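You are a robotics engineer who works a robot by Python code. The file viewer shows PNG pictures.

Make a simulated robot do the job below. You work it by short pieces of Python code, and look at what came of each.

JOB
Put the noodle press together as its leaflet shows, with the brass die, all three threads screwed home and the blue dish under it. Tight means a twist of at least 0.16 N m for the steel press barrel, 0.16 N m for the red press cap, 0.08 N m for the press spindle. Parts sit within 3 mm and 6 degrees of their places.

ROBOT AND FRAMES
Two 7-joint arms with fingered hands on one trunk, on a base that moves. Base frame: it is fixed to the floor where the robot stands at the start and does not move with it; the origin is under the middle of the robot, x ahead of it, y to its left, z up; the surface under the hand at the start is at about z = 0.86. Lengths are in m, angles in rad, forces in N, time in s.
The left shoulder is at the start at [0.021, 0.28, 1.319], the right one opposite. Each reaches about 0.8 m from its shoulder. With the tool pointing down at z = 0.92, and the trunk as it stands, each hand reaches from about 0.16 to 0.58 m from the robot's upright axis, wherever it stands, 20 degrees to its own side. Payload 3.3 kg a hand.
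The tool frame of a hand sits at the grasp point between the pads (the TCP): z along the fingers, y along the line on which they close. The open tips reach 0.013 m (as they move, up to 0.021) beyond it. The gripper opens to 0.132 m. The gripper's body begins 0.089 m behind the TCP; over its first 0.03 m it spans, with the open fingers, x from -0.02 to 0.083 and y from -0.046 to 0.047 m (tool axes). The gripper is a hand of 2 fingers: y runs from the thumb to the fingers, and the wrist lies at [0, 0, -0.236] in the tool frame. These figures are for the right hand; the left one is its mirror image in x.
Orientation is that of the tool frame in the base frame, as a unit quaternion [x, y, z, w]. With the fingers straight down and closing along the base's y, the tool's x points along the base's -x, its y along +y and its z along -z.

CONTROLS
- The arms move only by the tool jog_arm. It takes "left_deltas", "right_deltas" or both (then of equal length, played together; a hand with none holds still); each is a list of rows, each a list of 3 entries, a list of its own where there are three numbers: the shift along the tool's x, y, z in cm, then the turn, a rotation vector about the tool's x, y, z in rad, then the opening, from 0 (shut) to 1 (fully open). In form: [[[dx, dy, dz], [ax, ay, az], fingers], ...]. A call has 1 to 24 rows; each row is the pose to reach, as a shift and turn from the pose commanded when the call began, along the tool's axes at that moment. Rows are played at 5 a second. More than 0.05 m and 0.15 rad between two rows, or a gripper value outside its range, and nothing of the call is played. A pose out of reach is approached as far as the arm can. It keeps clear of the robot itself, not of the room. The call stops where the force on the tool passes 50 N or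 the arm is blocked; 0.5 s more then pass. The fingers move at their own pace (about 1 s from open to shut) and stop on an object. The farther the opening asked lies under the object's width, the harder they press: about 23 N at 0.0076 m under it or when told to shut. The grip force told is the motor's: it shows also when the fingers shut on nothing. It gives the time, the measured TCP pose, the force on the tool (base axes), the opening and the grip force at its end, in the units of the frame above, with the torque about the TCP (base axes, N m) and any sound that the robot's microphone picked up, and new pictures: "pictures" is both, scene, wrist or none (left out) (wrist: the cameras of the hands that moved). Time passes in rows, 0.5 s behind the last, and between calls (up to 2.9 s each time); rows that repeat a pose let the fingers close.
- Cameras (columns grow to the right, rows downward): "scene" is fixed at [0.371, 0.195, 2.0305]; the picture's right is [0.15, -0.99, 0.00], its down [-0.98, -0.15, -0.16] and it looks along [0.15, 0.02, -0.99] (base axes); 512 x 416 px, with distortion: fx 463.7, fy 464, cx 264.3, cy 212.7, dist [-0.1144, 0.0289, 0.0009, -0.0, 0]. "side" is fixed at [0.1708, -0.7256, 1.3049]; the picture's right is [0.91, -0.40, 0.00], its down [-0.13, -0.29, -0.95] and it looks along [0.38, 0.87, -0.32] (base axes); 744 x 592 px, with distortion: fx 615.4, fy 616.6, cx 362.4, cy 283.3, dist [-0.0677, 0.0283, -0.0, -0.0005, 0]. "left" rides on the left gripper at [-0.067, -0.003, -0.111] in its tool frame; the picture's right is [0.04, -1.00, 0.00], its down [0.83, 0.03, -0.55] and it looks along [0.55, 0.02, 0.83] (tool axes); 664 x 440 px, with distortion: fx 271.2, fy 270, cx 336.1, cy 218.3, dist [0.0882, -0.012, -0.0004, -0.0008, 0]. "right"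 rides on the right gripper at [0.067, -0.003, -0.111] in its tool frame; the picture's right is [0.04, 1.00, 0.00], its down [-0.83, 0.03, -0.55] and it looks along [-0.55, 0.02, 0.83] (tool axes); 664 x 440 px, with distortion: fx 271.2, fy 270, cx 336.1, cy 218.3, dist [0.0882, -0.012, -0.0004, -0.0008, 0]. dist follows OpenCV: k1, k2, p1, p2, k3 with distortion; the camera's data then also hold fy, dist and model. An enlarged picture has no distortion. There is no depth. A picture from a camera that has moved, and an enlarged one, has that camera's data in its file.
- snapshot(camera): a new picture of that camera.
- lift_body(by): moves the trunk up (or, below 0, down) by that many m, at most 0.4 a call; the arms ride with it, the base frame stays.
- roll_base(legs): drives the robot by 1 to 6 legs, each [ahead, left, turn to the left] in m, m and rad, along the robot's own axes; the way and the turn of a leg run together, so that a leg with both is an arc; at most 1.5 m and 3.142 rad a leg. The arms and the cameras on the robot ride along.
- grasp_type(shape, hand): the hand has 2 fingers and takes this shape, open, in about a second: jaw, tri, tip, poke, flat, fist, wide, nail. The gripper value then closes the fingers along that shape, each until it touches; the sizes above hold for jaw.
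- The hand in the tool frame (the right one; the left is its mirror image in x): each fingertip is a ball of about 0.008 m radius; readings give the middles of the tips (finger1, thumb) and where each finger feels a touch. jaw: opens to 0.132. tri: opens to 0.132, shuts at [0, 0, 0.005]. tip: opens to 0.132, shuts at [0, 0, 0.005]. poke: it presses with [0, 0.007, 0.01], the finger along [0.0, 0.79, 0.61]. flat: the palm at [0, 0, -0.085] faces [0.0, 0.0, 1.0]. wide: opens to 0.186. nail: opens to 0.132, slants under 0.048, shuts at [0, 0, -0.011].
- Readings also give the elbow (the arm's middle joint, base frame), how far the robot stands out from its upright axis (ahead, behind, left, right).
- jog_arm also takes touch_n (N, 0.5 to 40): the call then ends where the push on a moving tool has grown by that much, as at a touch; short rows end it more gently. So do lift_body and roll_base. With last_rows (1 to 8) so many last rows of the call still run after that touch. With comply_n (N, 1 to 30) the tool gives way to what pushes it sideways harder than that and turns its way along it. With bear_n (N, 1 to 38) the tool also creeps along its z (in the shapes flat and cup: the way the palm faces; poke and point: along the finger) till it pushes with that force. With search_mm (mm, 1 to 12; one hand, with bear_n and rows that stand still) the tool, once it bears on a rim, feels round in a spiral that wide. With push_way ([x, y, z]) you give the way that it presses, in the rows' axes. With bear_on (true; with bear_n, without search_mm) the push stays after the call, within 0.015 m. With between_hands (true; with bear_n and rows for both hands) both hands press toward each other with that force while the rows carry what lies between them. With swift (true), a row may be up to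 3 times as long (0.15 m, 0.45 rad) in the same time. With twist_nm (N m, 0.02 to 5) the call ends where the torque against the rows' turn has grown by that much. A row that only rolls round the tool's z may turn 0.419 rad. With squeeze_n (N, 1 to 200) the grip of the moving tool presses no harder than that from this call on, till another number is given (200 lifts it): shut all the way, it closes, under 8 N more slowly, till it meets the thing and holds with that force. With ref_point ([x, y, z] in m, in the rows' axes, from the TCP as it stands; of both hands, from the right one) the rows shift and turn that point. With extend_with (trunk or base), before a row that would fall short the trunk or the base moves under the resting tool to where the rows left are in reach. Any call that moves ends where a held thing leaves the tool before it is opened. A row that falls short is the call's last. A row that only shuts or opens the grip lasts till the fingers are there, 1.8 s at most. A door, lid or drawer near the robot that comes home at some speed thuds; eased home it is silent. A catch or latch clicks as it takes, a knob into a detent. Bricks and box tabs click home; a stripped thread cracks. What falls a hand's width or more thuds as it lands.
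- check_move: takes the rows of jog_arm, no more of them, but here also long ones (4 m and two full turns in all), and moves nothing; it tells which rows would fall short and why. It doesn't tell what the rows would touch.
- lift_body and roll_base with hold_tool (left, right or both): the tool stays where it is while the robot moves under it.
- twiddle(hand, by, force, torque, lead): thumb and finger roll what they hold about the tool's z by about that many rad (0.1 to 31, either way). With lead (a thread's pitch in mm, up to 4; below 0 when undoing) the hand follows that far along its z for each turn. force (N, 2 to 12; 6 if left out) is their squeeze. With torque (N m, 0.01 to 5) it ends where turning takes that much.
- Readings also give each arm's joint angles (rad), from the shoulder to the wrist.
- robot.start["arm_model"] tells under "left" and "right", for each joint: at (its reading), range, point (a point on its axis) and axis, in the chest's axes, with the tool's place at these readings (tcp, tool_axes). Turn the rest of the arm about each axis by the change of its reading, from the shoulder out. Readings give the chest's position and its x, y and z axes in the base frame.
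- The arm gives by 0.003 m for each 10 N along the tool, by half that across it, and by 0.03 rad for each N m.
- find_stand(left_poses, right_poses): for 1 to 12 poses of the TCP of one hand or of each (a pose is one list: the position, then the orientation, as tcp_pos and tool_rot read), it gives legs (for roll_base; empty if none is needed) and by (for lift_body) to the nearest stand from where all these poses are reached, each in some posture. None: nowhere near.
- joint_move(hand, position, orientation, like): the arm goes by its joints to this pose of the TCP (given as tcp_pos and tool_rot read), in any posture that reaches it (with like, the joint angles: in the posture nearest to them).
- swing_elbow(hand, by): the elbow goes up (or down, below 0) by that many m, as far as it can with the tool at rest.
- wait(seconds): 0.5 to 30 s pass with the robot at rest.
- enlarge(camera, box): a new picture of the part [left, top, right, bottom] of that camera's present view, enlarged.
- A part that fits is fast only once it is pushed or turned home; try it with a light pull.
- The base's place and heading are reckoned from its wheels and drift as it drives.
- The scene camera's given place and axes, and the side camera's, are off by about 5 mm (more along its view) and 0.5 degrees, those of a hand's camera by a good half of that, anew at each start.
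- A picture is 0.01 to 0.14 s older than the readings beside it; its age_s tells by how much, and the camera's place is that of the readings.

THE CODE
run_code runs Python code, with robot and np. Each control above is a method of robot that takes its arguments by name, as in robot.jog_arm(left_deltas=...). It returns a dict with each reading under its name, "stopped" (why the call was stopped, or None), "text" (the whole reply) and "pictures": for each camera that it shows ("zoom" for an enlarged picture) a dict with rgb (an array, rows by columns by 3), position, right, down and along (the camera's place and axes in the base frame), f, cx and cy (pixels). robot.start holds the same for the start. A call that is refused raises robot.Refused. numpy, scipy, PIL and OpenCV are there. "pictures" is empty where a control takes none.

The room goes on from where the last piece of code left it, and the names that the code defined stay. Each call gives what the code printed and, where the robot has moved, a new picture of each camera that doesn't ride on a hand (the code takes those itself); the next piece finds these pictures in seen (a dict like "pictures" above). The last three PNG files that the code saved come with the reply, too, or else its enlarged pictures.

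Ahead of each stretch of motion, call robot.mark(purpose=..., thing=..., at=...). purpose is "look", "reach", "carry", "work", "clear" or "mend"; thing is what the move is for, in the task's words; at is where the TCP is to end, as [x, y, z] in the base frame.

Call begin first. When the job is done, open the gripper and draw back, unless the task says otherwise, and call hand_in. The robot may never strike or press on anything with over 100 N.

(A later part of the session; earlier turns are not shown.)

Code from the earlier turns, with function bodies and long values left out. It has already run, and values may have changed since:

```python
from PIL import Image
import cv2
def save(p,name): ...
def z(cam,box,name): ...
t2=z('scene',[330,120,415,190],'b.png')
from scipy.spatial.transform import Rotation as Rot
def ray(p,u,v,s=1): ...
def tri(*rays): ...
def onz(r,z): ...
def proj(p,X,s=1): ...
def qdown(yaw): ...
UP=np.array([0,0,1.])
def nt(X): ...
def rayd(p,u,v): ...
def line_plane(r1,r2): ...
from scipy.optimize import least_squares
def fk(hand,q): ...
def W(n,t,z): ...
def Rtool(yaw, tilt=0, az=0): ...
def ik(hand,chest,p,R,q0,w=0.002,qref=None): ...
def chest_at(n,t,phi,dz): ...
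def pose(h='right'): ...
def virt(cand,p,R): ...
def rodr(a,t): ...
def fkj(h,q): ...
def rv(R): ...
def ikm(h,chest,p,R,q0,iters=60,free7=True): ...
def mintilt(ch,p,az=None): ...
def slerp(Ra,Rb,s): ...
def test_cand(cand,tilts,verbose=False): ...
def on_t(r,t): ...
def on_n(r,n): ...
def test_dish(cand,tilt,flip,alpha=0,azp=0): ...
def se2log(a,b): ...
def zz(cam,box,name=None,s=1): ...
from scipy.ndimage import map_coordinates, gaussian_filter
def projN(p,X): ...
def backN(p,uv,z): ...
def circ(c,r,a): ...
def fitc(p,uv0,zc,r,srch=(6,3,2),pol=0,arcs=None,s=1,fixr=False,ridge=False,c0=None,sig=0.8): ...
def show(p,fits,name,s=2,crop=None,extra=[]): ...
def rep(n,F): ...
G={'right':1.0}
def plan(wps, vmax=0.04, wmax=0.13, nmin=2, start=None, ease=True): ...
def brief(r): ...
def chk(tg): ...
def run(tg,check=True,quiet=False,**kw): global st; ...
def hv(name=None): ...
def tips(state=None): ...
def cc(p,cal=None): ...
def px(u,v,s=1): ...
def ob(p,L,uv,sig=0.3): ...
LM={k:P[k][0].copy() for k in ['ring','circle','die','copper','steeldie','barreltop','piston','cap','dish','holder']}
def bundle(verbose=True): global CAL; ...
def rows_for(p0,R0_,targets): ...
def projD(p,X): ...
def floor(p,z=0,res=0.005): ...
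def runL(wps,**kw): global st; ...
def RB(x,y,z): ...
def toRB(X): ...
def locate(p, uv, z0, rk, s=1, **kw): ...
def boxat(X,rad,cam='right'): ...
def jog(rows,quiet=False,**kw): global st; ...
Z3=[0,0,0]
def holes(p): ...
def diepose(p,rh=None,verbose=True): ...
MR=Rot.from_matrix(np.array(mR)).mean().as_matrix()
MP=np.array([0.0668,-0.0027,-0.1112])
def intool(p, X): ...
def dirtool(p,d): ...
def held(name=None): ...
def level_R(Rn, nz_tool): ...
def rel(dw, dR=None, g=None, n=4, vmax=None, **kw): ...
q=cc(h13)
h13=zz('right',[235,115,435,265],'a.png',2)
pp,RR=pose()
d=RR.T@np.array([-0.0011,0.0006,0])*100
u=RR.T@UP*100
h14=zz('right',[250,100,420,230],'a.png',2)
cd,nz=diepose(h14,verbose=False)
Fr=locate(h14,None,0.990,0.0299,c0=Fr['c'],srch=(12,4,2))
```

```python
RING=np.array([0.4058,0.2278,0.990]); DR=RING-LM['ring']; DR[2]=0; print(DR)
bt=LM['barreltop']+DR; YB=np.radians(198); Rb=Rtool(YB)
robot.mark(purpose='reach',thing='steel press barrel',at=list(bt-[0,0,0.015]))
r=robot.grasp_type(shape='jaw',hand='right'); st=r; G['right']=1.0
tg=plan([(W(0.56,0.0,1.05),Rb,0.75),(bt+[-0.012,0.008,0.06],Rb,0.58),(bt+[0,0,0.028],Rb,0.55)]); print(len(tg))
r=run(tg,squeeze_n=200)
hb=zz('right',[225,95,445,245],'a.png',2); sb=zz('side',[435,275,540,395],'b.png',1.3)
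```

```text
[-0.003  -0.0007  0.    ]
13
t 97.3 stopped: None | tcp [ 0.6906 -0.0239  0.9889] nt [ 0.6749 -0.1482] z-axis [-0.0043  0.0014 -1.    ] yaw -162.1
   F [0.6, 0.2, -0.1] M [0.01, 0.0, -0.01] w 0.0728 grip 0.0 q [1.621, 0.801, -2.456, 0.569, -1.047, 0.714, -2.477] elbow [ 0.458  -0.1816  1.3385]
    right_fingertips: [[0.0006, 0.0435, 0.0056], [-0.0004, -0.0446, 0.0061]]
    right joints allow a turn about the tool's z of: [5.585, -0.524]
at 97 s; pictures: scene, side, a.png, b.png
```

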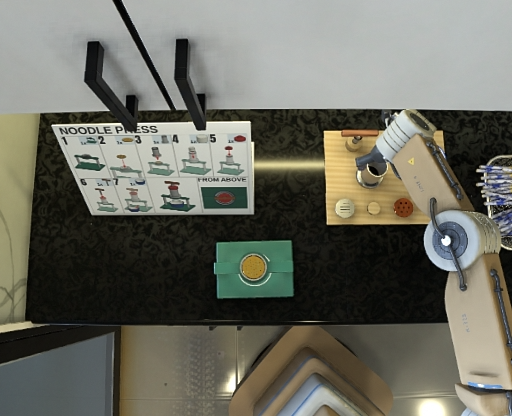

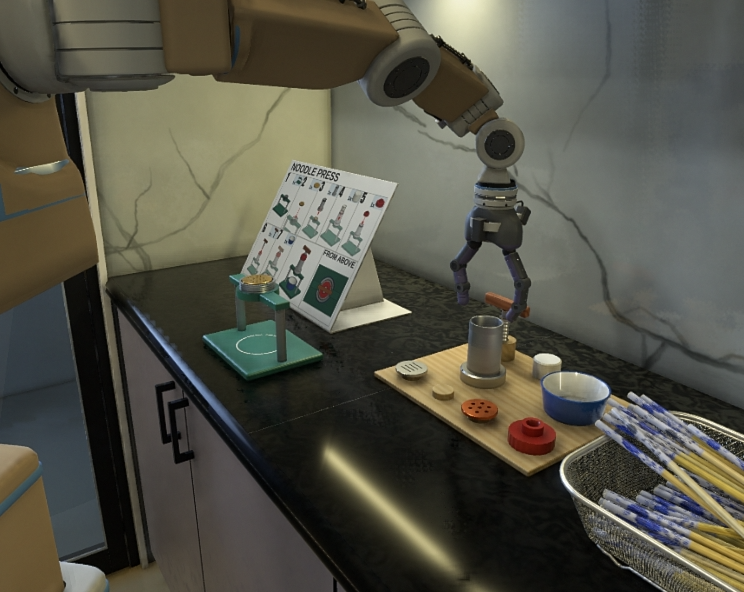

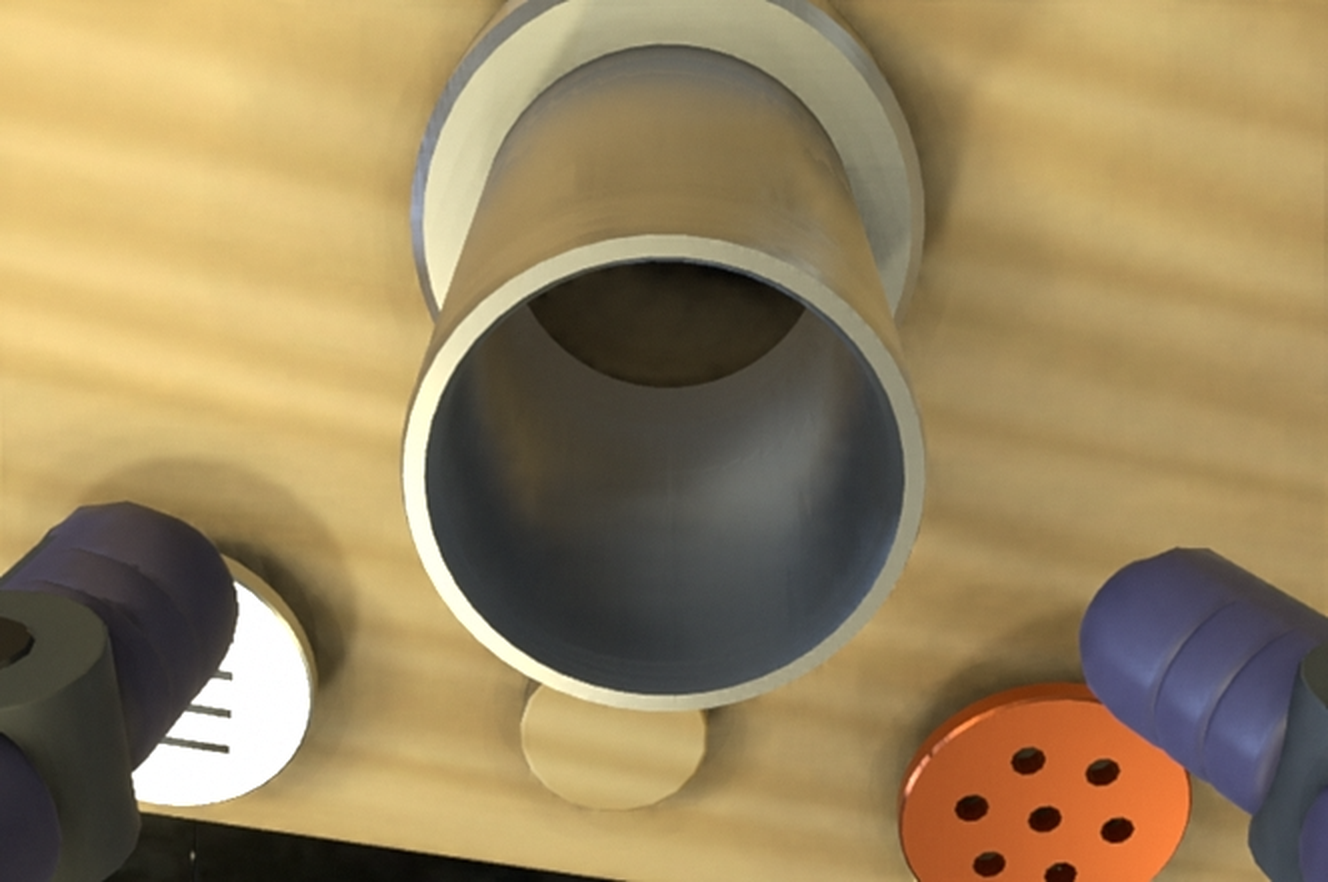

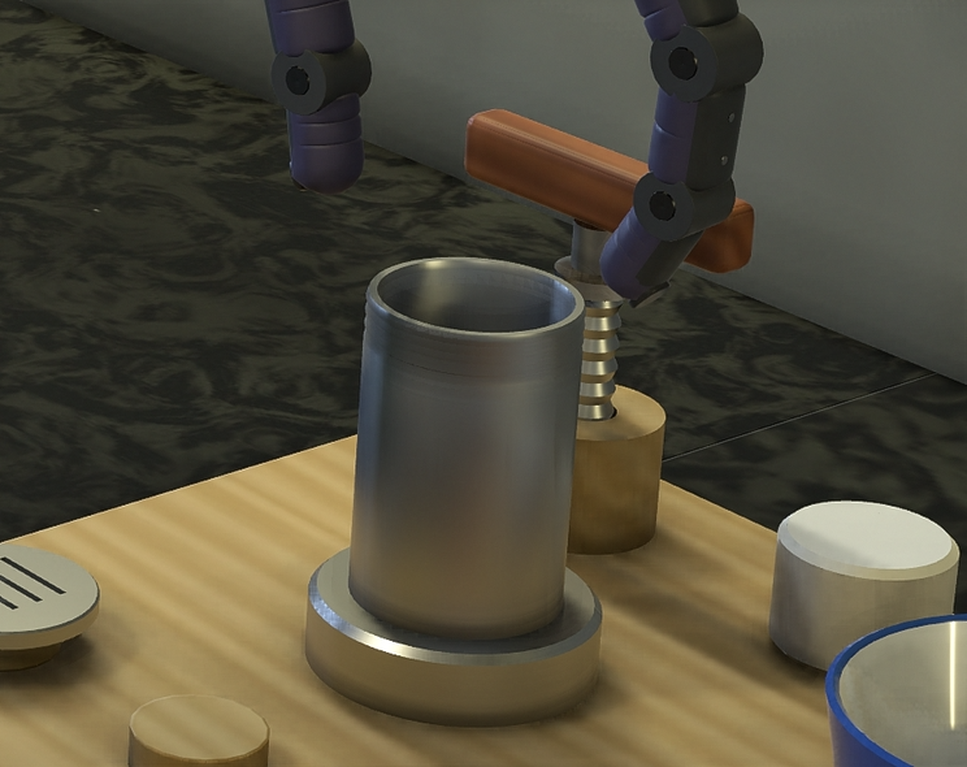

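```python
Fs=fitc(cc(t2),(566,554),0.9627,0.025,s=2,pol=-1,srch=(4,2)); rep('scene outer',Fs); RBo=Fs['r']
Fs2=fitc(cc(t2),(566,554),0.9627,0.0228,s=2,pol=1,srch=(3,2)); rep('scene inner',Fs2); RBi=Fs2['r']
Fb=locate(hb,(664,480),0.9627,RBo,s=2,srch=(5,3,2),pol=-1); rep('hand outer',Fb); print(Fb['C'],intool(hb,Fb['C']),intool(hb,Fb['c']))
Fb2=locate(hb,(664,485),0.9627,RBi,s=2,srch=(5,3,2),pol=1); rep('hand inner',Fb2); print(Fb2['C'],intool(hb,Fb2['C']))
q=cc(hb)
Fc=fitc(q,None,0.886,0.0335,c0=np.r_[Fb['c'][:2],0.886],srch=(6,3,2),arcs=[(-90,-10),(50,120)]); rep('collar top',Fc)
Fc2=fitc(q,None,0.886,0.025,c0=np.r_[Fb['c'][:2],0.886],srch=(6,3,2),arcs=[(-35,70)],pol=1); rep('tube foot',Fc2)
show(q,[Fb,Fb2,Fc,Fc2],'a.png')
qs=cc(sb); 
for nm,uv in [('top near',(474,337)),('collar top near',(454,652)),('collar bottom near',(454,722))]:
    print(nm,ray(qs,*uv,1.3))
# heights from the near silhouette: intersect with a cylinder round the axis
def oncyl(r,c,rad):
    o,d=r; a=d[:2]@d[:2]; b=2*d[:2]@(o[:2]-c[:2]); cc_=(o[:2]-c[:2])@(o[:2]-c[:2])-rad**2; s=(-b-np.sqrt(b*b-4*a*cc_))/(2*a); return o+s*d
print(oncyl(ray(qs,474,338,1.3),LM['barreltop'],0.025),oncyl(ray(qs,454,655,1.3),LM['barreltop'],0.0335),oncyl(ray(qs,454,722,1.3),LM['barreltop'],0.035))
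```

```text
scene outer    [ 0.6914 -0.0242  0.9627] r 24.85 res 0.01
scene inner    [ 0.6915 -0.0243  0.9627] r 22.87 res 0.00
hand outer     [ 0.6924 -0.0231  0.9627] r 25.33 res 0.11
[ 0.6935 -0.0227  0.9654] [ 0.0033 -0.0013  0.0247] [ 0.002  -0.0012  0.0273]
hand inner     [ 0.6916 -0.0234  0.9627] r 22.69 res 0.00
[ 0.6911 -0.0236  0.9616] [ 0.0007 -0.0011  0.0284]
collar top     [ 0.6927 -0.0239  0.886 ] r 33.42 res 0.14
tube foot      [ 0.6916 -0.0233  0.886 ] r 25.33 res 0.00
top near (array([ 0.1706, -0.7285,  1.3048]), array([ 0.5517,  0.7458, -0.3733]))
collar top near (array([ 0.1706, -0.7285,  1.3048]), array([ 0.5331,  0.7198, -0.4446]))
collar bottom near (array([ 0.1706, -0.7285,  1.3048]), array([ 0.5295,  0.7128, -0.4599]))
[ 0.6765 -0.0445  0.9623] [ 0.6719 -0.0517  0.8859] [ 0.672  -0.0535  0.8694]
at 97 s; pictures: a.png
```

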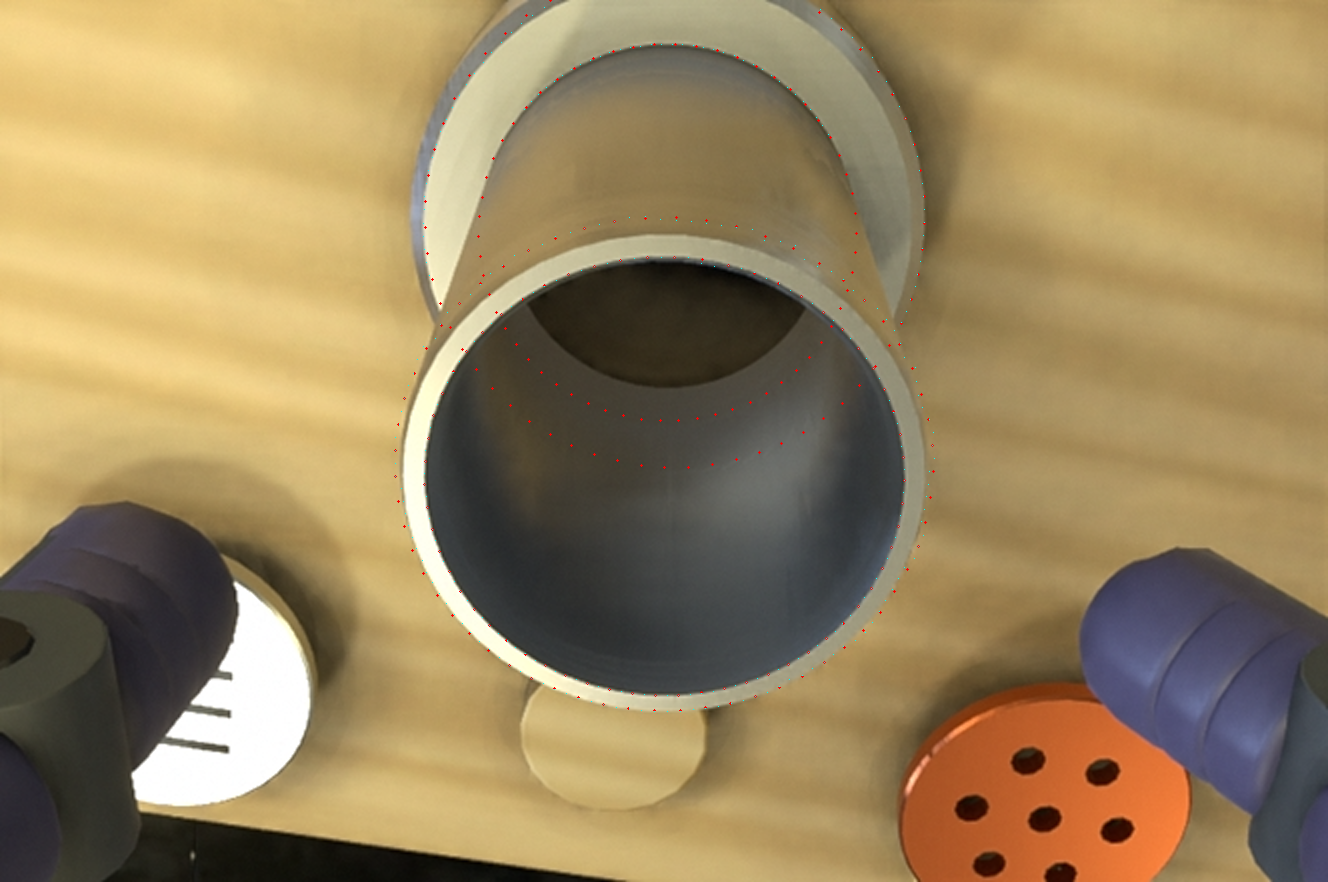

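```python
pp,RR=pose()
r=rel(RR@np.array([0.0013,-0.0002,0])+[0,0,-0.049],dR=rv(Rb@RR.T),g=0.48,n=7)
def rim(z0,name=None,box=[215,150,455,345],c0=None):
    p=zz('right',box); q=cc(p)
    if c0 is None: c0=np.r_[pose()[0][:2],z0]
    Fb=locate(p,None,z0,0.0228,c0=c0,srch=(16,8,3,2),pol=1); Fb['tool']=intool(p,Fb['C']); print('rim',Fb['C'],'in tool',Fb['tool'],'r %.2f res %.2f'%(Fb['r']*1000,Fb['res']))
    if name: show(q,[Fb],name)
    return Fb
Fb=rim(0.9622,'a.png')
```

```text
t 99.3 stopped: None | tcp [ 0.6903 -0.0225  0.9411] nt [ 0.6749 -0.1467] z-axis [ 0.0017  0.0023 -1.    ] yaw -161.9
   F [0.0, -0.2, 0.8] M [0.0, 0.0, 0.02] w 0.0638 grip 0.0 q [1.436, 0.74, -2.461, 0.435, -0.89, 0.785, -2.389] elbow [ 0.4539 -0.1682  1.2981]
    right_fingertips: [[0.0007, 0.0407, 0.0052], [-0.0001, -0.0401, 0.0039]]
    right joints allow a turn about the tool's z of: [5.411, -0.698]
rim [ 0.6918 -0.0228  0.9631] in tool [ 0.0002 -0.0002 -0.0207] r 23.02 res 0.00
at 99 s; pictures: scene, side, a.png
```

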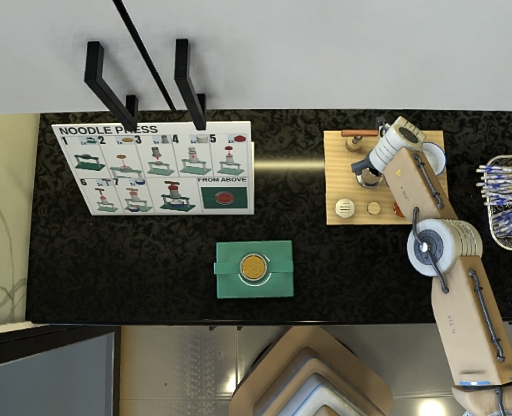

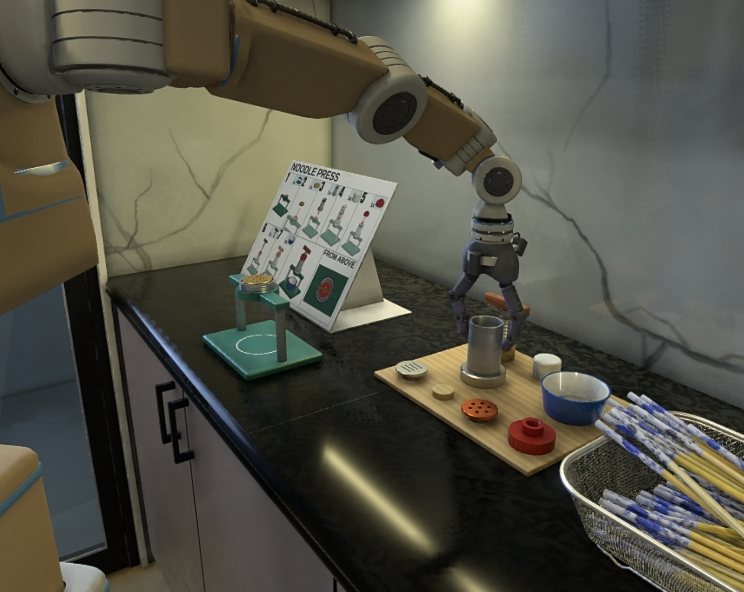

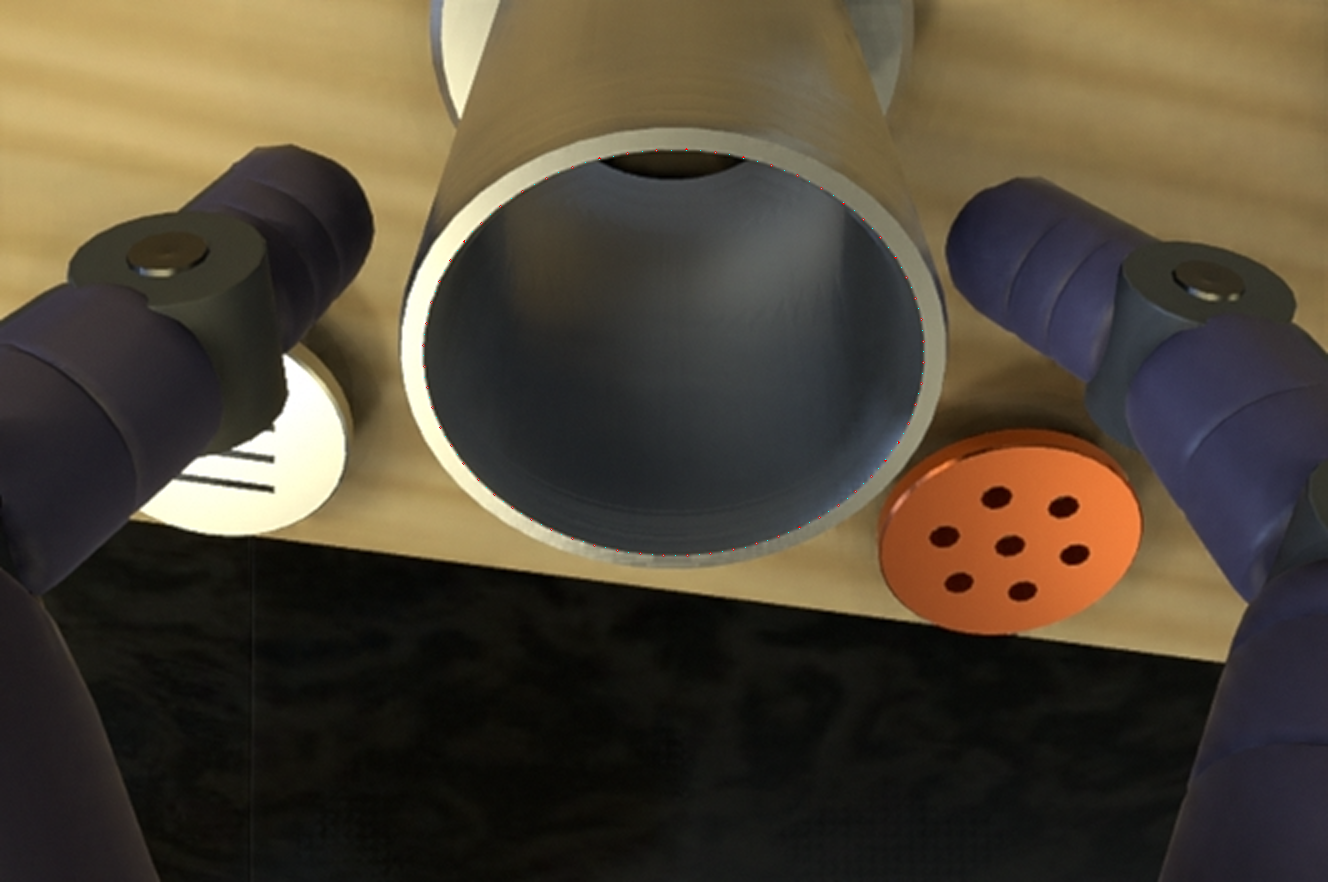

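```python
r=jog([([0.04,0.08,0],Z3,0.0)],squeeze_n=16)
Fb=rim(0.9625)
robot.mark(purpose='carry',thing='steel press barrel',at=list(RING+[0,0,0.068]))
r=jog([([0,0,-0.3],Z3,0),([0,0,-0.8],Z3,0),([0,0,-1.2],Z3,0)])
Fb=rim(0.974,'a.png'); sb=zz('side',[435,275,540,395],'b.png',1.3)
```

```text
t 100.6 stopped: None | tcp [ 0.69   -0.0241  0.9394] nt [ 0.6743 -0.1483] z-axis [ 0.002   0.0003 -1.    ] yaw -161.9
   F [-1.5, 0.5, 0.3] M [-0.01, -0.01, -0.01] w 0.0456 grip 16.1 q [1.433, 0.742, -2.461, 0.433, -0.887, 0.787, -2.388] elbow [ 0.4541 -0.1691  1.2954]
    right_fingertips: [[0.0004, 0.0312, 0.0048], [-0.0001, -0.0309, 0.0035]]
    right_touch: [[0.0009, 0.0252, 0.0052], [0.0012, -0.0257, 0.0045]]
    right joints allow a turn about the tool's z of: [5.411, -0.698]
rim [ 0.6902 -0.0237  0.9621] in tool [ 0.0004 -0.0012 -0.0219] r 22.70 res 0.00
t 101.7 stopped: None | tcp [ 0.6925 -0.0236  0.9533] nt [ 0.6769 -0.1482] z-axis [ 0.0017  0.0023 -1.    ] yaw -161.9
   F [-0.4, 0.1, -4.3] M [0.0, 0.02, 0.01] w 0.0449 grip 16.2 q [1.478, 0.754, -2.464, 0.457, -0.927, 0.778, -2.416] elbow [ 0.4538 -0.1719  1.3066]
    right_fingertips: [[0.0004, 0.0312, 0.0048], [-0.0001, -0.0299, 0.0041]]
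    right_touch: [[0.0005, 0.0261, 0.0045], [0.001, -0.0251, 0.0033]]
    right joints allow a turn about the tool's z of: [5.411, -0.698]
rim [ 0.6945 -0.0238  0.9762] in tool [ 0.0013 -0.0005 -0.0218] r 23.35 res 0.10
at 102 s; pictures: scene, side, a.png, b.png
```

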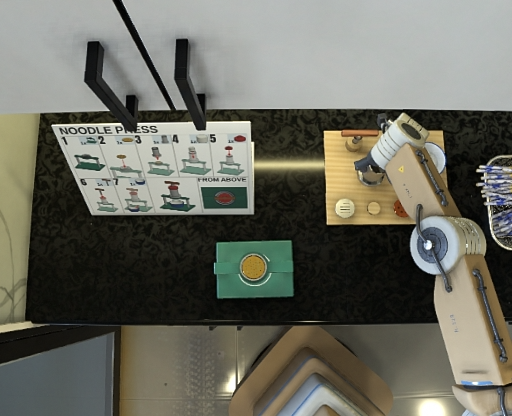

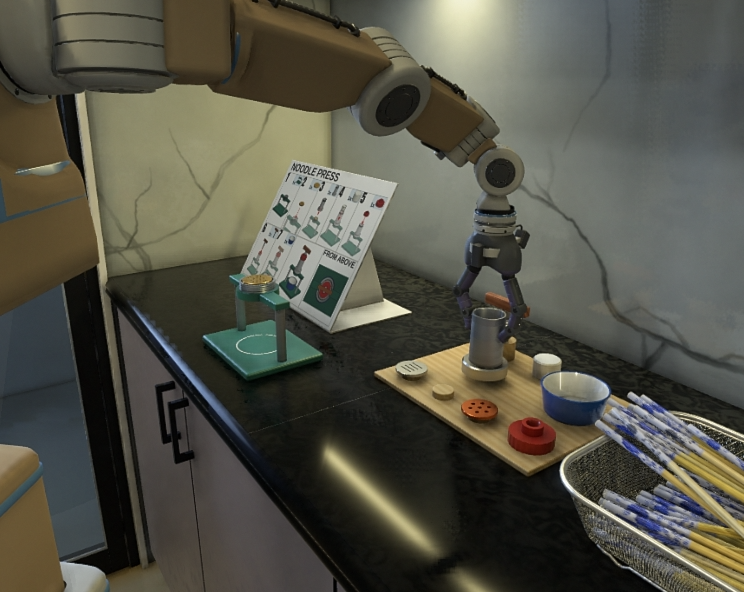

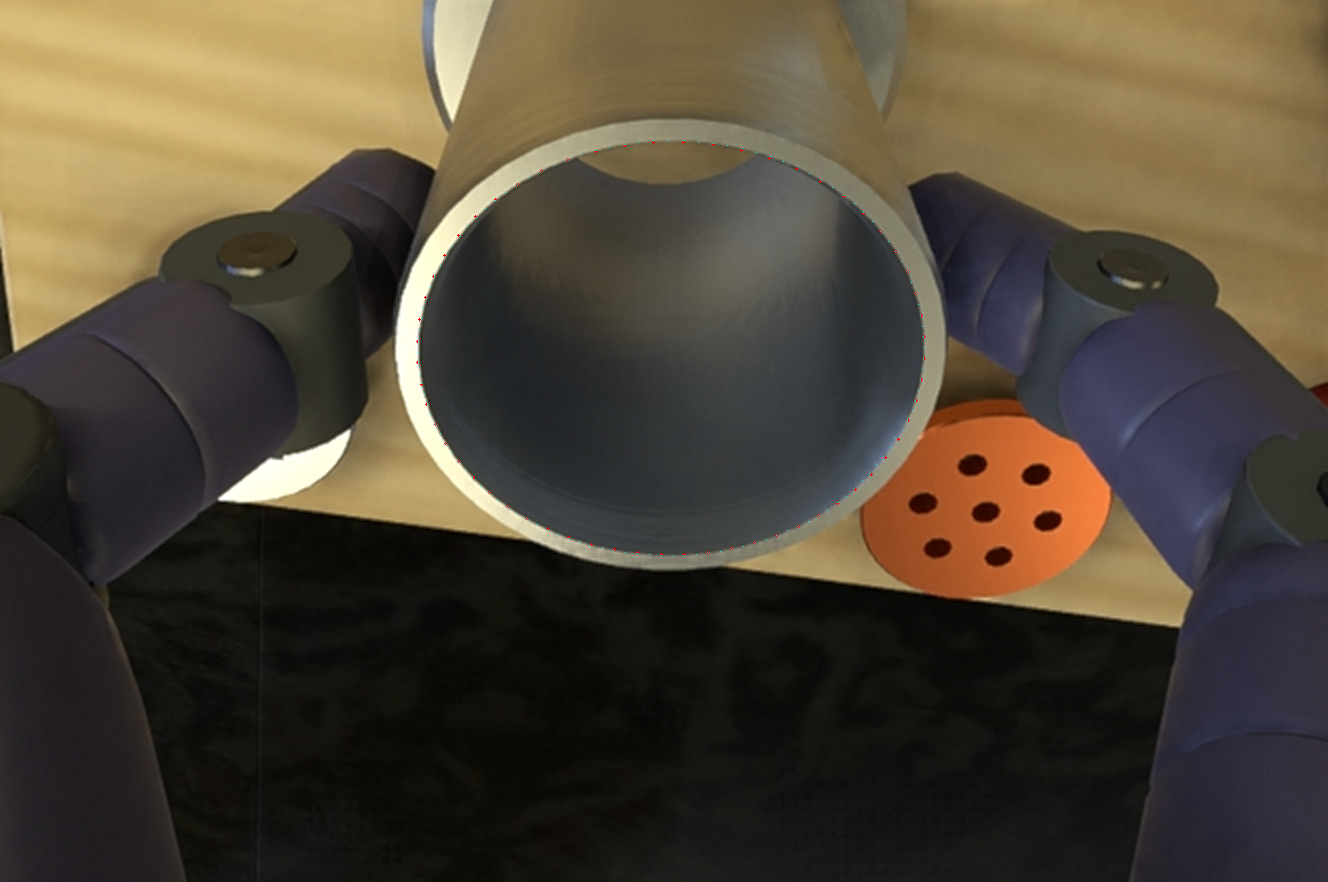

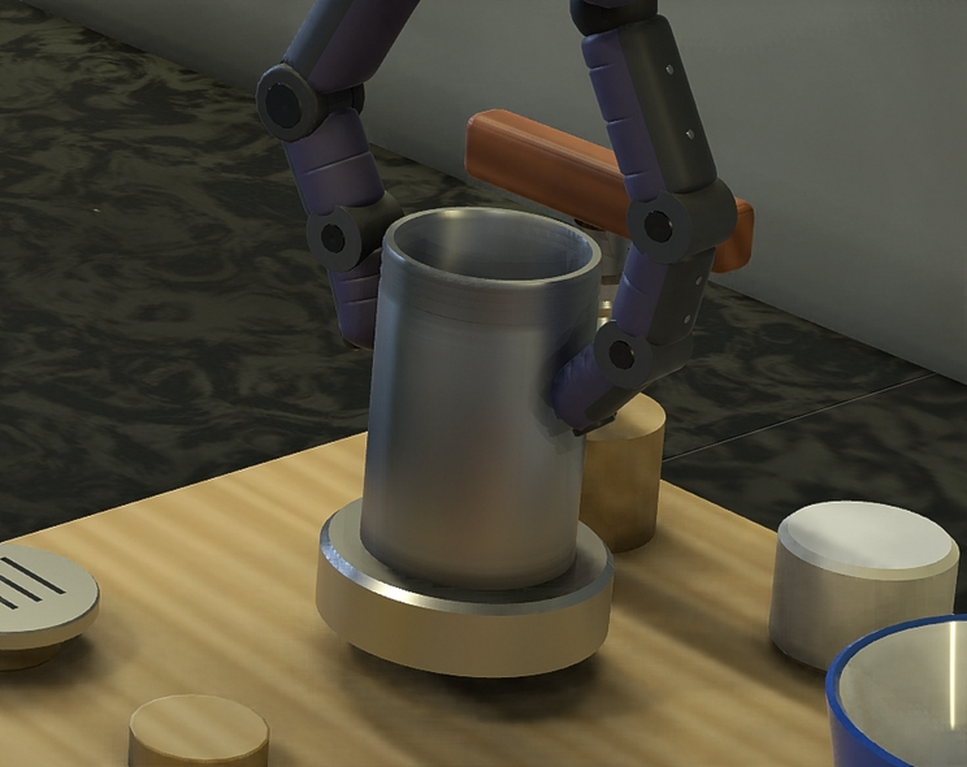

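```python
def frame(ax,toward):
    e1=toward-ax*(toward@ax); e1/=np.linalg.norm(e1); return e1,np.cross(ax,e1)
def fit_axis(p,circles,c0,ax0=UP,srch=(12,6,3,2),fixax=False,name=None,sig=0.8,verbose=True):
    # circles: (height along axis from c, radius, arcs in deg from the side facing the camera, polarity)
    q=cc(p); img=gaussian_filter(q['rgb'].astype(float),(sig,sig,0)); c=np.array(c0,float); ax=np.array(ax0,float)
    def pts(c,ax,h,r,a):
        e1,e2=frame(ax,q['position']-c0); return c+h*ax+r*(np.outer(np.cos(a),e1)+np.outer(np.sin(a),e2))
    for S in srch:
        E=[]
        for h,r,arcs,pol in circles:
            a=np.radians(np.concatenate([np.arange(x,y,3.) for x,y in arcs]))
            uv=projN(q,pts(c,ax,h,r,a)); tg=projN(q,pts(c,ax,h,r,a+.01))-uv; nr=np.c_[tg[:,1],-tg[:,0]]; nr/=np.linalg.norm(nr,axis=1)[:,None]
            nr*=np.sign((nr*(projN(q,pts(c,ax,h,r*1.01,a))-uv)).sum(1))[:,None]
            k=np.arange(-S,S+.01,0.2); g=uv[:,None,:]+k[None,:,None]*nr[:,None,:]
            v=np.stack([map_coordinates(img[...,ch],[g[...,1],g[...,0]],order=2,mode='nearest') for ch in range(3)],-1); d=np.gradient(v,axis=1)
            sc=np.linalg.norm(d,axis=-1) if pol==0 else pol*d.sum(-1); e=g[np.arange(len(a)),sc.argmax(1)]
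            ok=(e[:,0]>3)&(e[:,1]>3)&(e[:,0]<img.shape[1]-4)&(e[:,1]<img.shape[0]-4); E.append((h,r,a[ok],e[ok],nr[ok]))
        def un(x):
            A=np.array(ax0,float) if fixax else np.array([x[3],x[4],np.sqrt(1-x[3]**2-x[4]**2)]); return x[:3],A
        f=lambda x:np.concatenate([((projN(q,pts(*un(x),h,r,a))-e)*nr).sum(1) for h,r,a,e,nr in E if len(a)])
        so=least_squares(f,np.r_[c,ax[:2]],loss='cauchy',f_scale=max(0.4,S/6),x_scale=[1e-3]*3+[.01]*2); c,ax=un(so.x)
    out=dict(c=c,ax=ax,res=np.median(np.abs(so.fun)))
    if p['cam']=='right': out['ct']=intool(p,c); out['at']=dirtool(p,ax)
    if verbose: print({k:v for k,v in out.items()})
    if name:
        s=2 if img.shape[1]<700 else 1.6; im=cv2.resize(q['rgb'],None,fx=s,fy=s,interpolation=cv2.INTER_CUBIC)
        for h,r,a,e,nr in E:
            for u,v in projN(q,pts(c,ax,h,r,a)): cv2.circle(im,(int((u+.5)*s),int((v+.5)*s)),1,(255,0,0),-1)
            for u,v in e: cv2.circle(im,(int((u+.5)*s),int((v+.5)*s)),0,(0,255,255),-1)
        Image.fromarray(im).save(name)
    return out
BC=[(0,0.0228,[(0,360)],1),(-0.0765,0.0253,[(-60,60)],1)]
o=fit_axis(hb,BC,[0.6914,-0.0235,0.9622])
hb2=zz('right',[205,95,465,285]); o=fit_axis(hb2,BC,Fb['C'],ax0=np.array([0.03,0.005,0.9995]),name='a.png')
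r=robot.wait(seconds=1); st=r; brief(r)
hb2=zz('right',[205,95,465,285]); o=fit_axis(hb2,BC,o['c'],ax0=o['ax'])
```

```text
{'c': array([ 0.6914, -0.0235,  0.9621]), 'ax': array([-0.0025, -0.0025,  1.    ]), 'res': np.float64(0.17725761489741504), 'ct': array([ 0.001 , -0.0012,  0.0279]), 'at': array([-0.0065, -0.0037, -1.    ])}
{'c': array([ 0.6944, -0.0239,  0.9759]), 'ax': array([ 0.0123, -0.0054,  0.9999]), 'res': np.float64(0.17927050190923102), 'ct': array([ 0.0012, -0.0005, -0.0215]), 'at': array([ 0.0116,  0.0079, -0.9999])}
t 102.7 stopped: None | tcp [ 0.6922 -0.024   0.9531] nt [ 0.6765 -0.1486] z-axis [ 0.0017  0.0023 -1.    ] yaw -161.9
   F [0.1, -0.9, -4.3] M [0.0, 0.06, -0.03] w 0.0449 grip 15.9 q [1.478, 0.756, -2.463, 0.459, -0.929, 0.775, -2.417] elbow [ 0.4531 -0.1694  1.3053]
    right_mean force: [-0.17, 0.23, -4.28]
    right_fingertips: [[0.0004, 0.0312, 0.0048], [-0.0001, -0.0299, 0.0041]]
    right_touch: [[0.0016, 0.0265, 0.0056], [0.0006, -0.0255, 0.0037]]
{'c': array([ 0.694 , -0.0244,  0.9756]), 'ax': array([ 0.0112, -0.0055,  0.9999]), 'res': np.float64(0.1938244430632392), 'ct': array([ 0.0011, -0.0005, -0.0215]), 'at': array([ 0.0098,  0.0078, -0.9999])}
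at 103 s; pictures: scene, side, a.png
```

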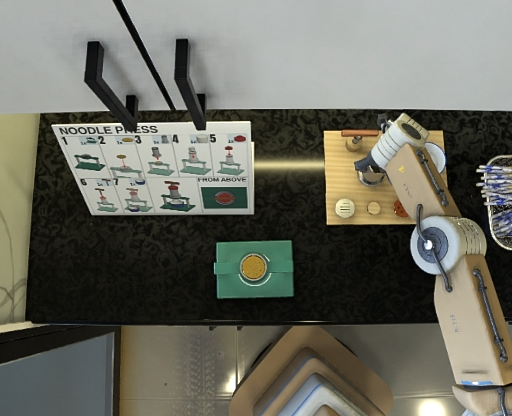

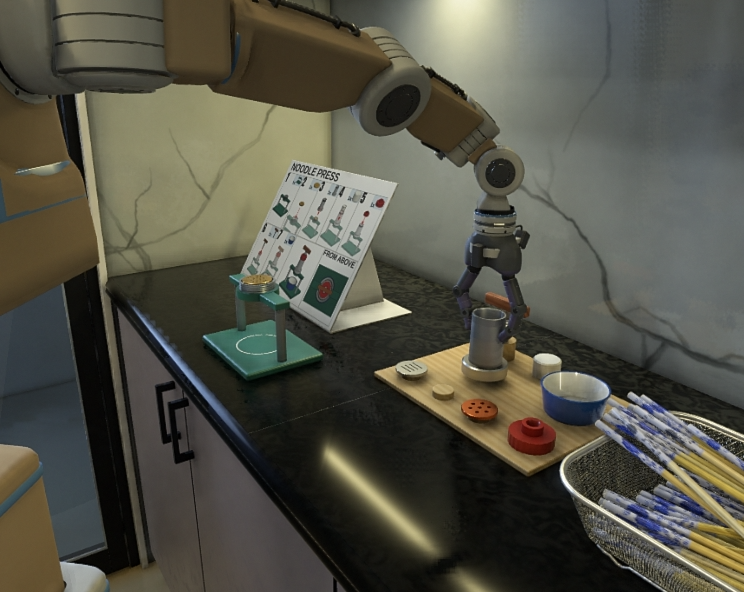

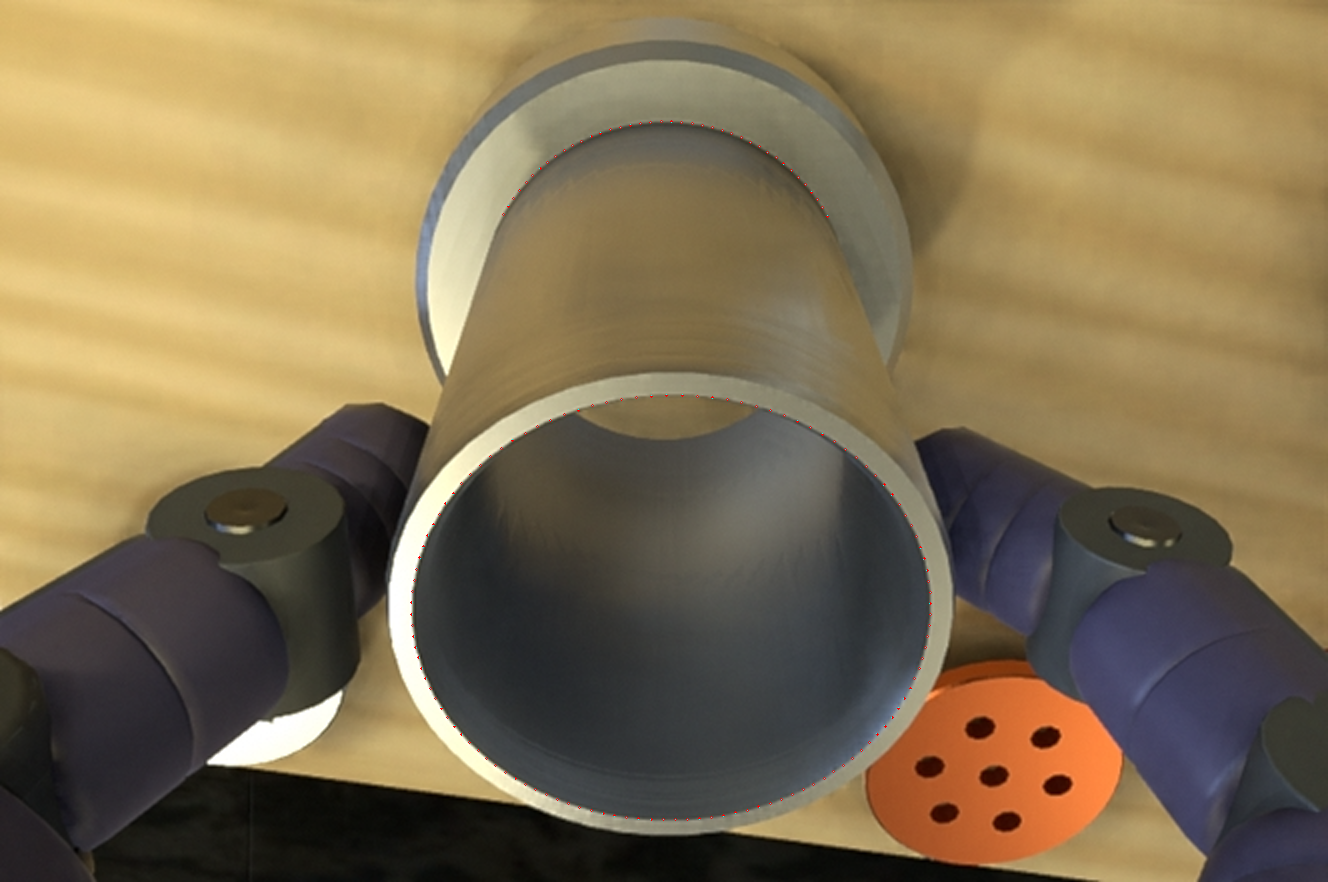

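```python
Y0=np.radians(268); R0b=Rtool(Y0)
pt=RING+[0,0,0.0715+0.022]
tg=plan([(W(0.655,-0.135,1.0),Rtool(np.radians(202)),0),(W(0.56,-0.02,1.075),Rtool(np.radians(228)),0),(pt+W(0.03,-0.04,0.012),Rtool(np.radians(258)),0),(pt,R0b,0)],vmax=0.027); print(len(tg),chk(tg))
r=run(tg)
hb2=zz('right',[205,75,465,285]); pp,RR=pose()
o=fit_axis(hb2,BC,hb2['position']+np.array([hb2['right'],hb2['down'],hb2['along']]).T@MR.T@(o['ct']-MP),name='a.png'); sb=zz('side',[210,195,305,310],'b.png',1.5)
```

```text
18 None
t 107.4 stopped: None | tcp [0.4044 0.2274 1.0823] nt [0.4388 0.1507] z-axis [ 0.0029  0.0028 -1.    ] yaw -92.1
   F [-0.1, 0.2, -4.0] M [0.01, 0.02, 0.01] w 0.0446 grip 16.1 q [1.909, 0.328, -2.1, 1.3, -1.246, 0.41, -2.69] elbow [ 0.4001 -0.0544  1.4309]
    right_fingertips: [[0.0004, 0.0312, 0.0048], [-0.0001, -0.0299, 0.0041]]
    right_touch: [[0.001, 0.0264, 0.0052], [0.0009, -0.0247, 0.0038]]
    right joints allow a turn about the tool's z of: [5.76, -0.524]
{'c': array([0.4041, 0.2281, 1.1033]), 'ax': array([0.0083, 0.0172, 0.9998]), 'res': np.float64(0.1885465101383515), 'ct': array([ 0.0021, -0.0004, -0.0209]), 'at': array([ 0.022 ,  0.0095, -0.9998])}
at 107 s; pictures: scene, side, a.png, b.png
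```

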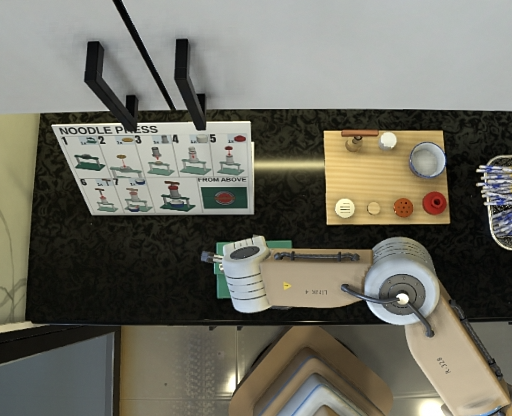

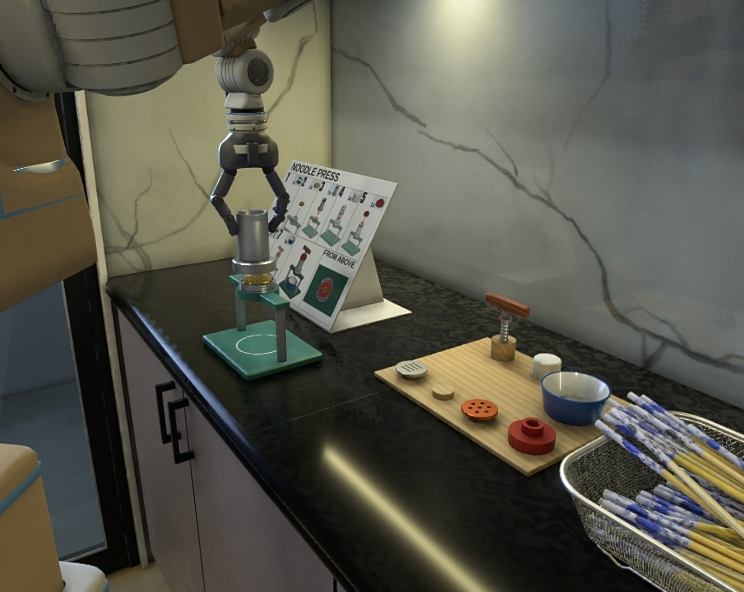

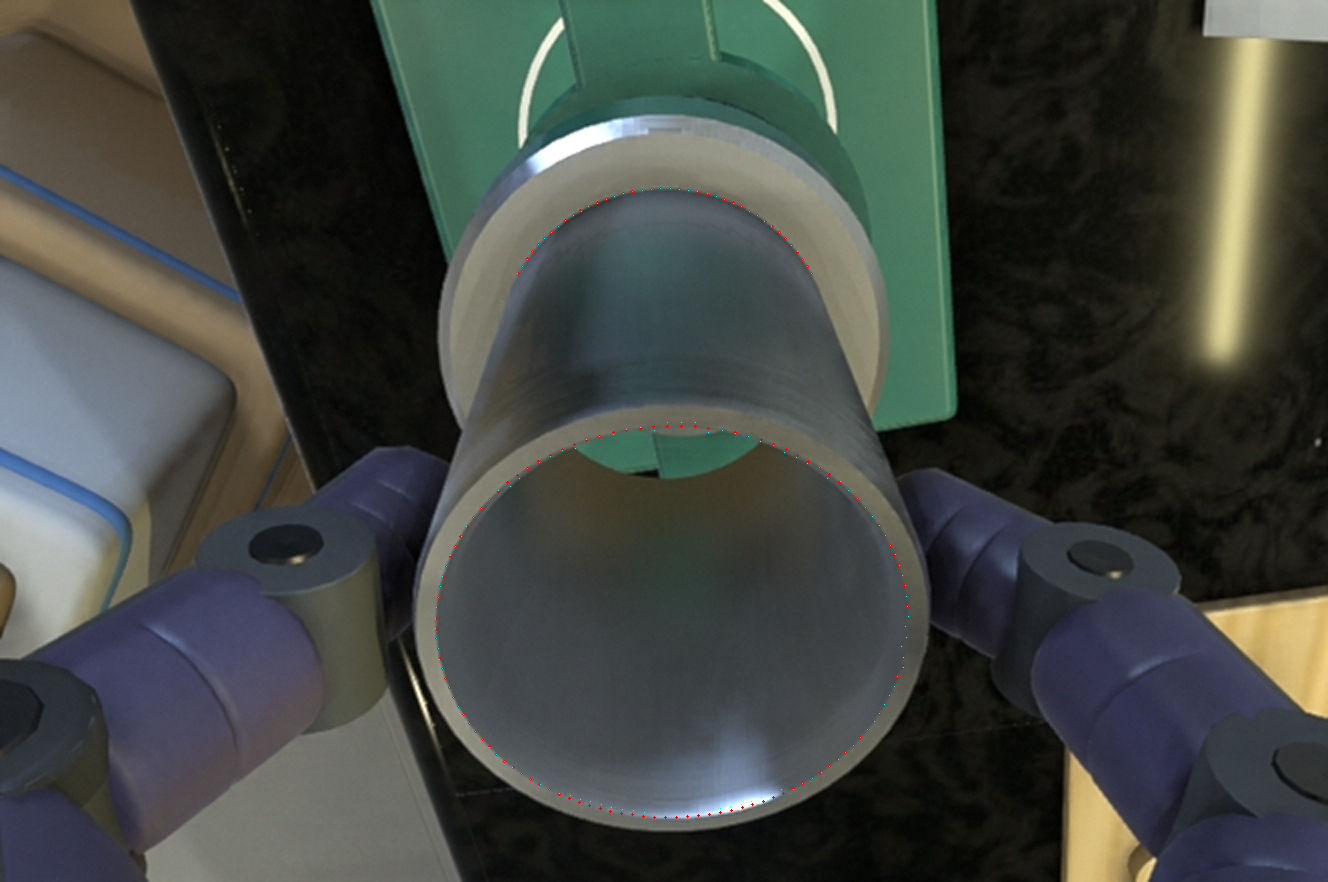

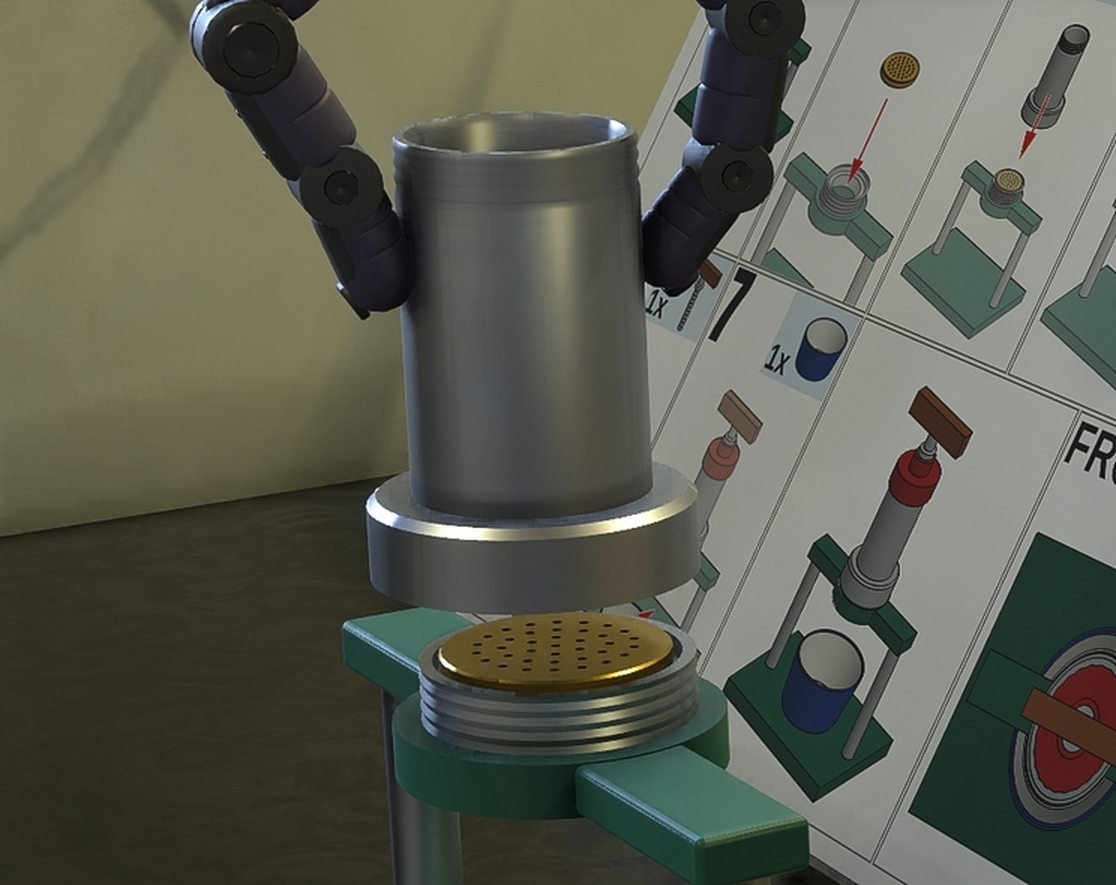

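```python
hs=zz('right',[265,45,415,215]); q=cc(hs)
Fc=fitc(q,None,0.8746,0.0408,c0=np.r_[RING[:2],0.8746],ridge=True,fixr=True,srch=(12,5,2),arcs=[(25,75),(130,175)]); rep('circle',Fc)
Fg=fitc(q,None,0.977,0.036,c0=np.r_[Fc['c'][:2],0.977],srch=(6,3,2),arcs=[(10,72)],fixr=True); rep('plate',Fg)
show(q,[Fc,Fg,dict(c=np.r_[Fc['c'][:2],0.99],r=0.0299)],'a.png')
bb=o['c']-0.093*o['ax']; print('bottom',bb,'offset',bb-Fc['c'])
qs=cc(sb)
def lat(qs,u,v,s,X):
    o_,d=ray(qs,u,v,s); dh=(X-o_).copy(); dh[2]=0; dh/=np.linalg.norm(dh); Y=o_+d*((X-o_)@dh)/(d@dh); return Y,np.array([dh[1],-dh[0],0])
Yr,LR=lat(qs,558,655,1.5,LM['ring']); Yb,_=lat(qs,535,568,1.5,LM['ring']); Yt,_=lat(qs,514.5,133,1.5,LM['ring'])
print('side lateral bottom',(Yb-Yr)@LR,'top',(Yt-Yr)@LR,'dz',Yb[2]-Yr[2],Yt[2]-Yr[2],LR); print('hand lateral',(bb-Fc['c'])@LR,(o['c']-Fc['c'])@LR)
```

```text
circle         [0.407  0.2261 0.8746] r 40.80 res 0.14
plate          [0.4058 0.2277 0.977 ] r 36.00 res 0.11
bottom [0.4033 0.2265 1.0103] offset [-0.0037  0.0003  0.1357]
side lateral bottom -0.0038698768152566135 top -0.003153914006358043 dz 0.019847363539982732 0.11454859097315095 [ 0.9704 -0.2416  0.    ]
hand lateral -0.0037071871713228077 -0.0033466669058805085
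at 107 s; pictures: a.png
```

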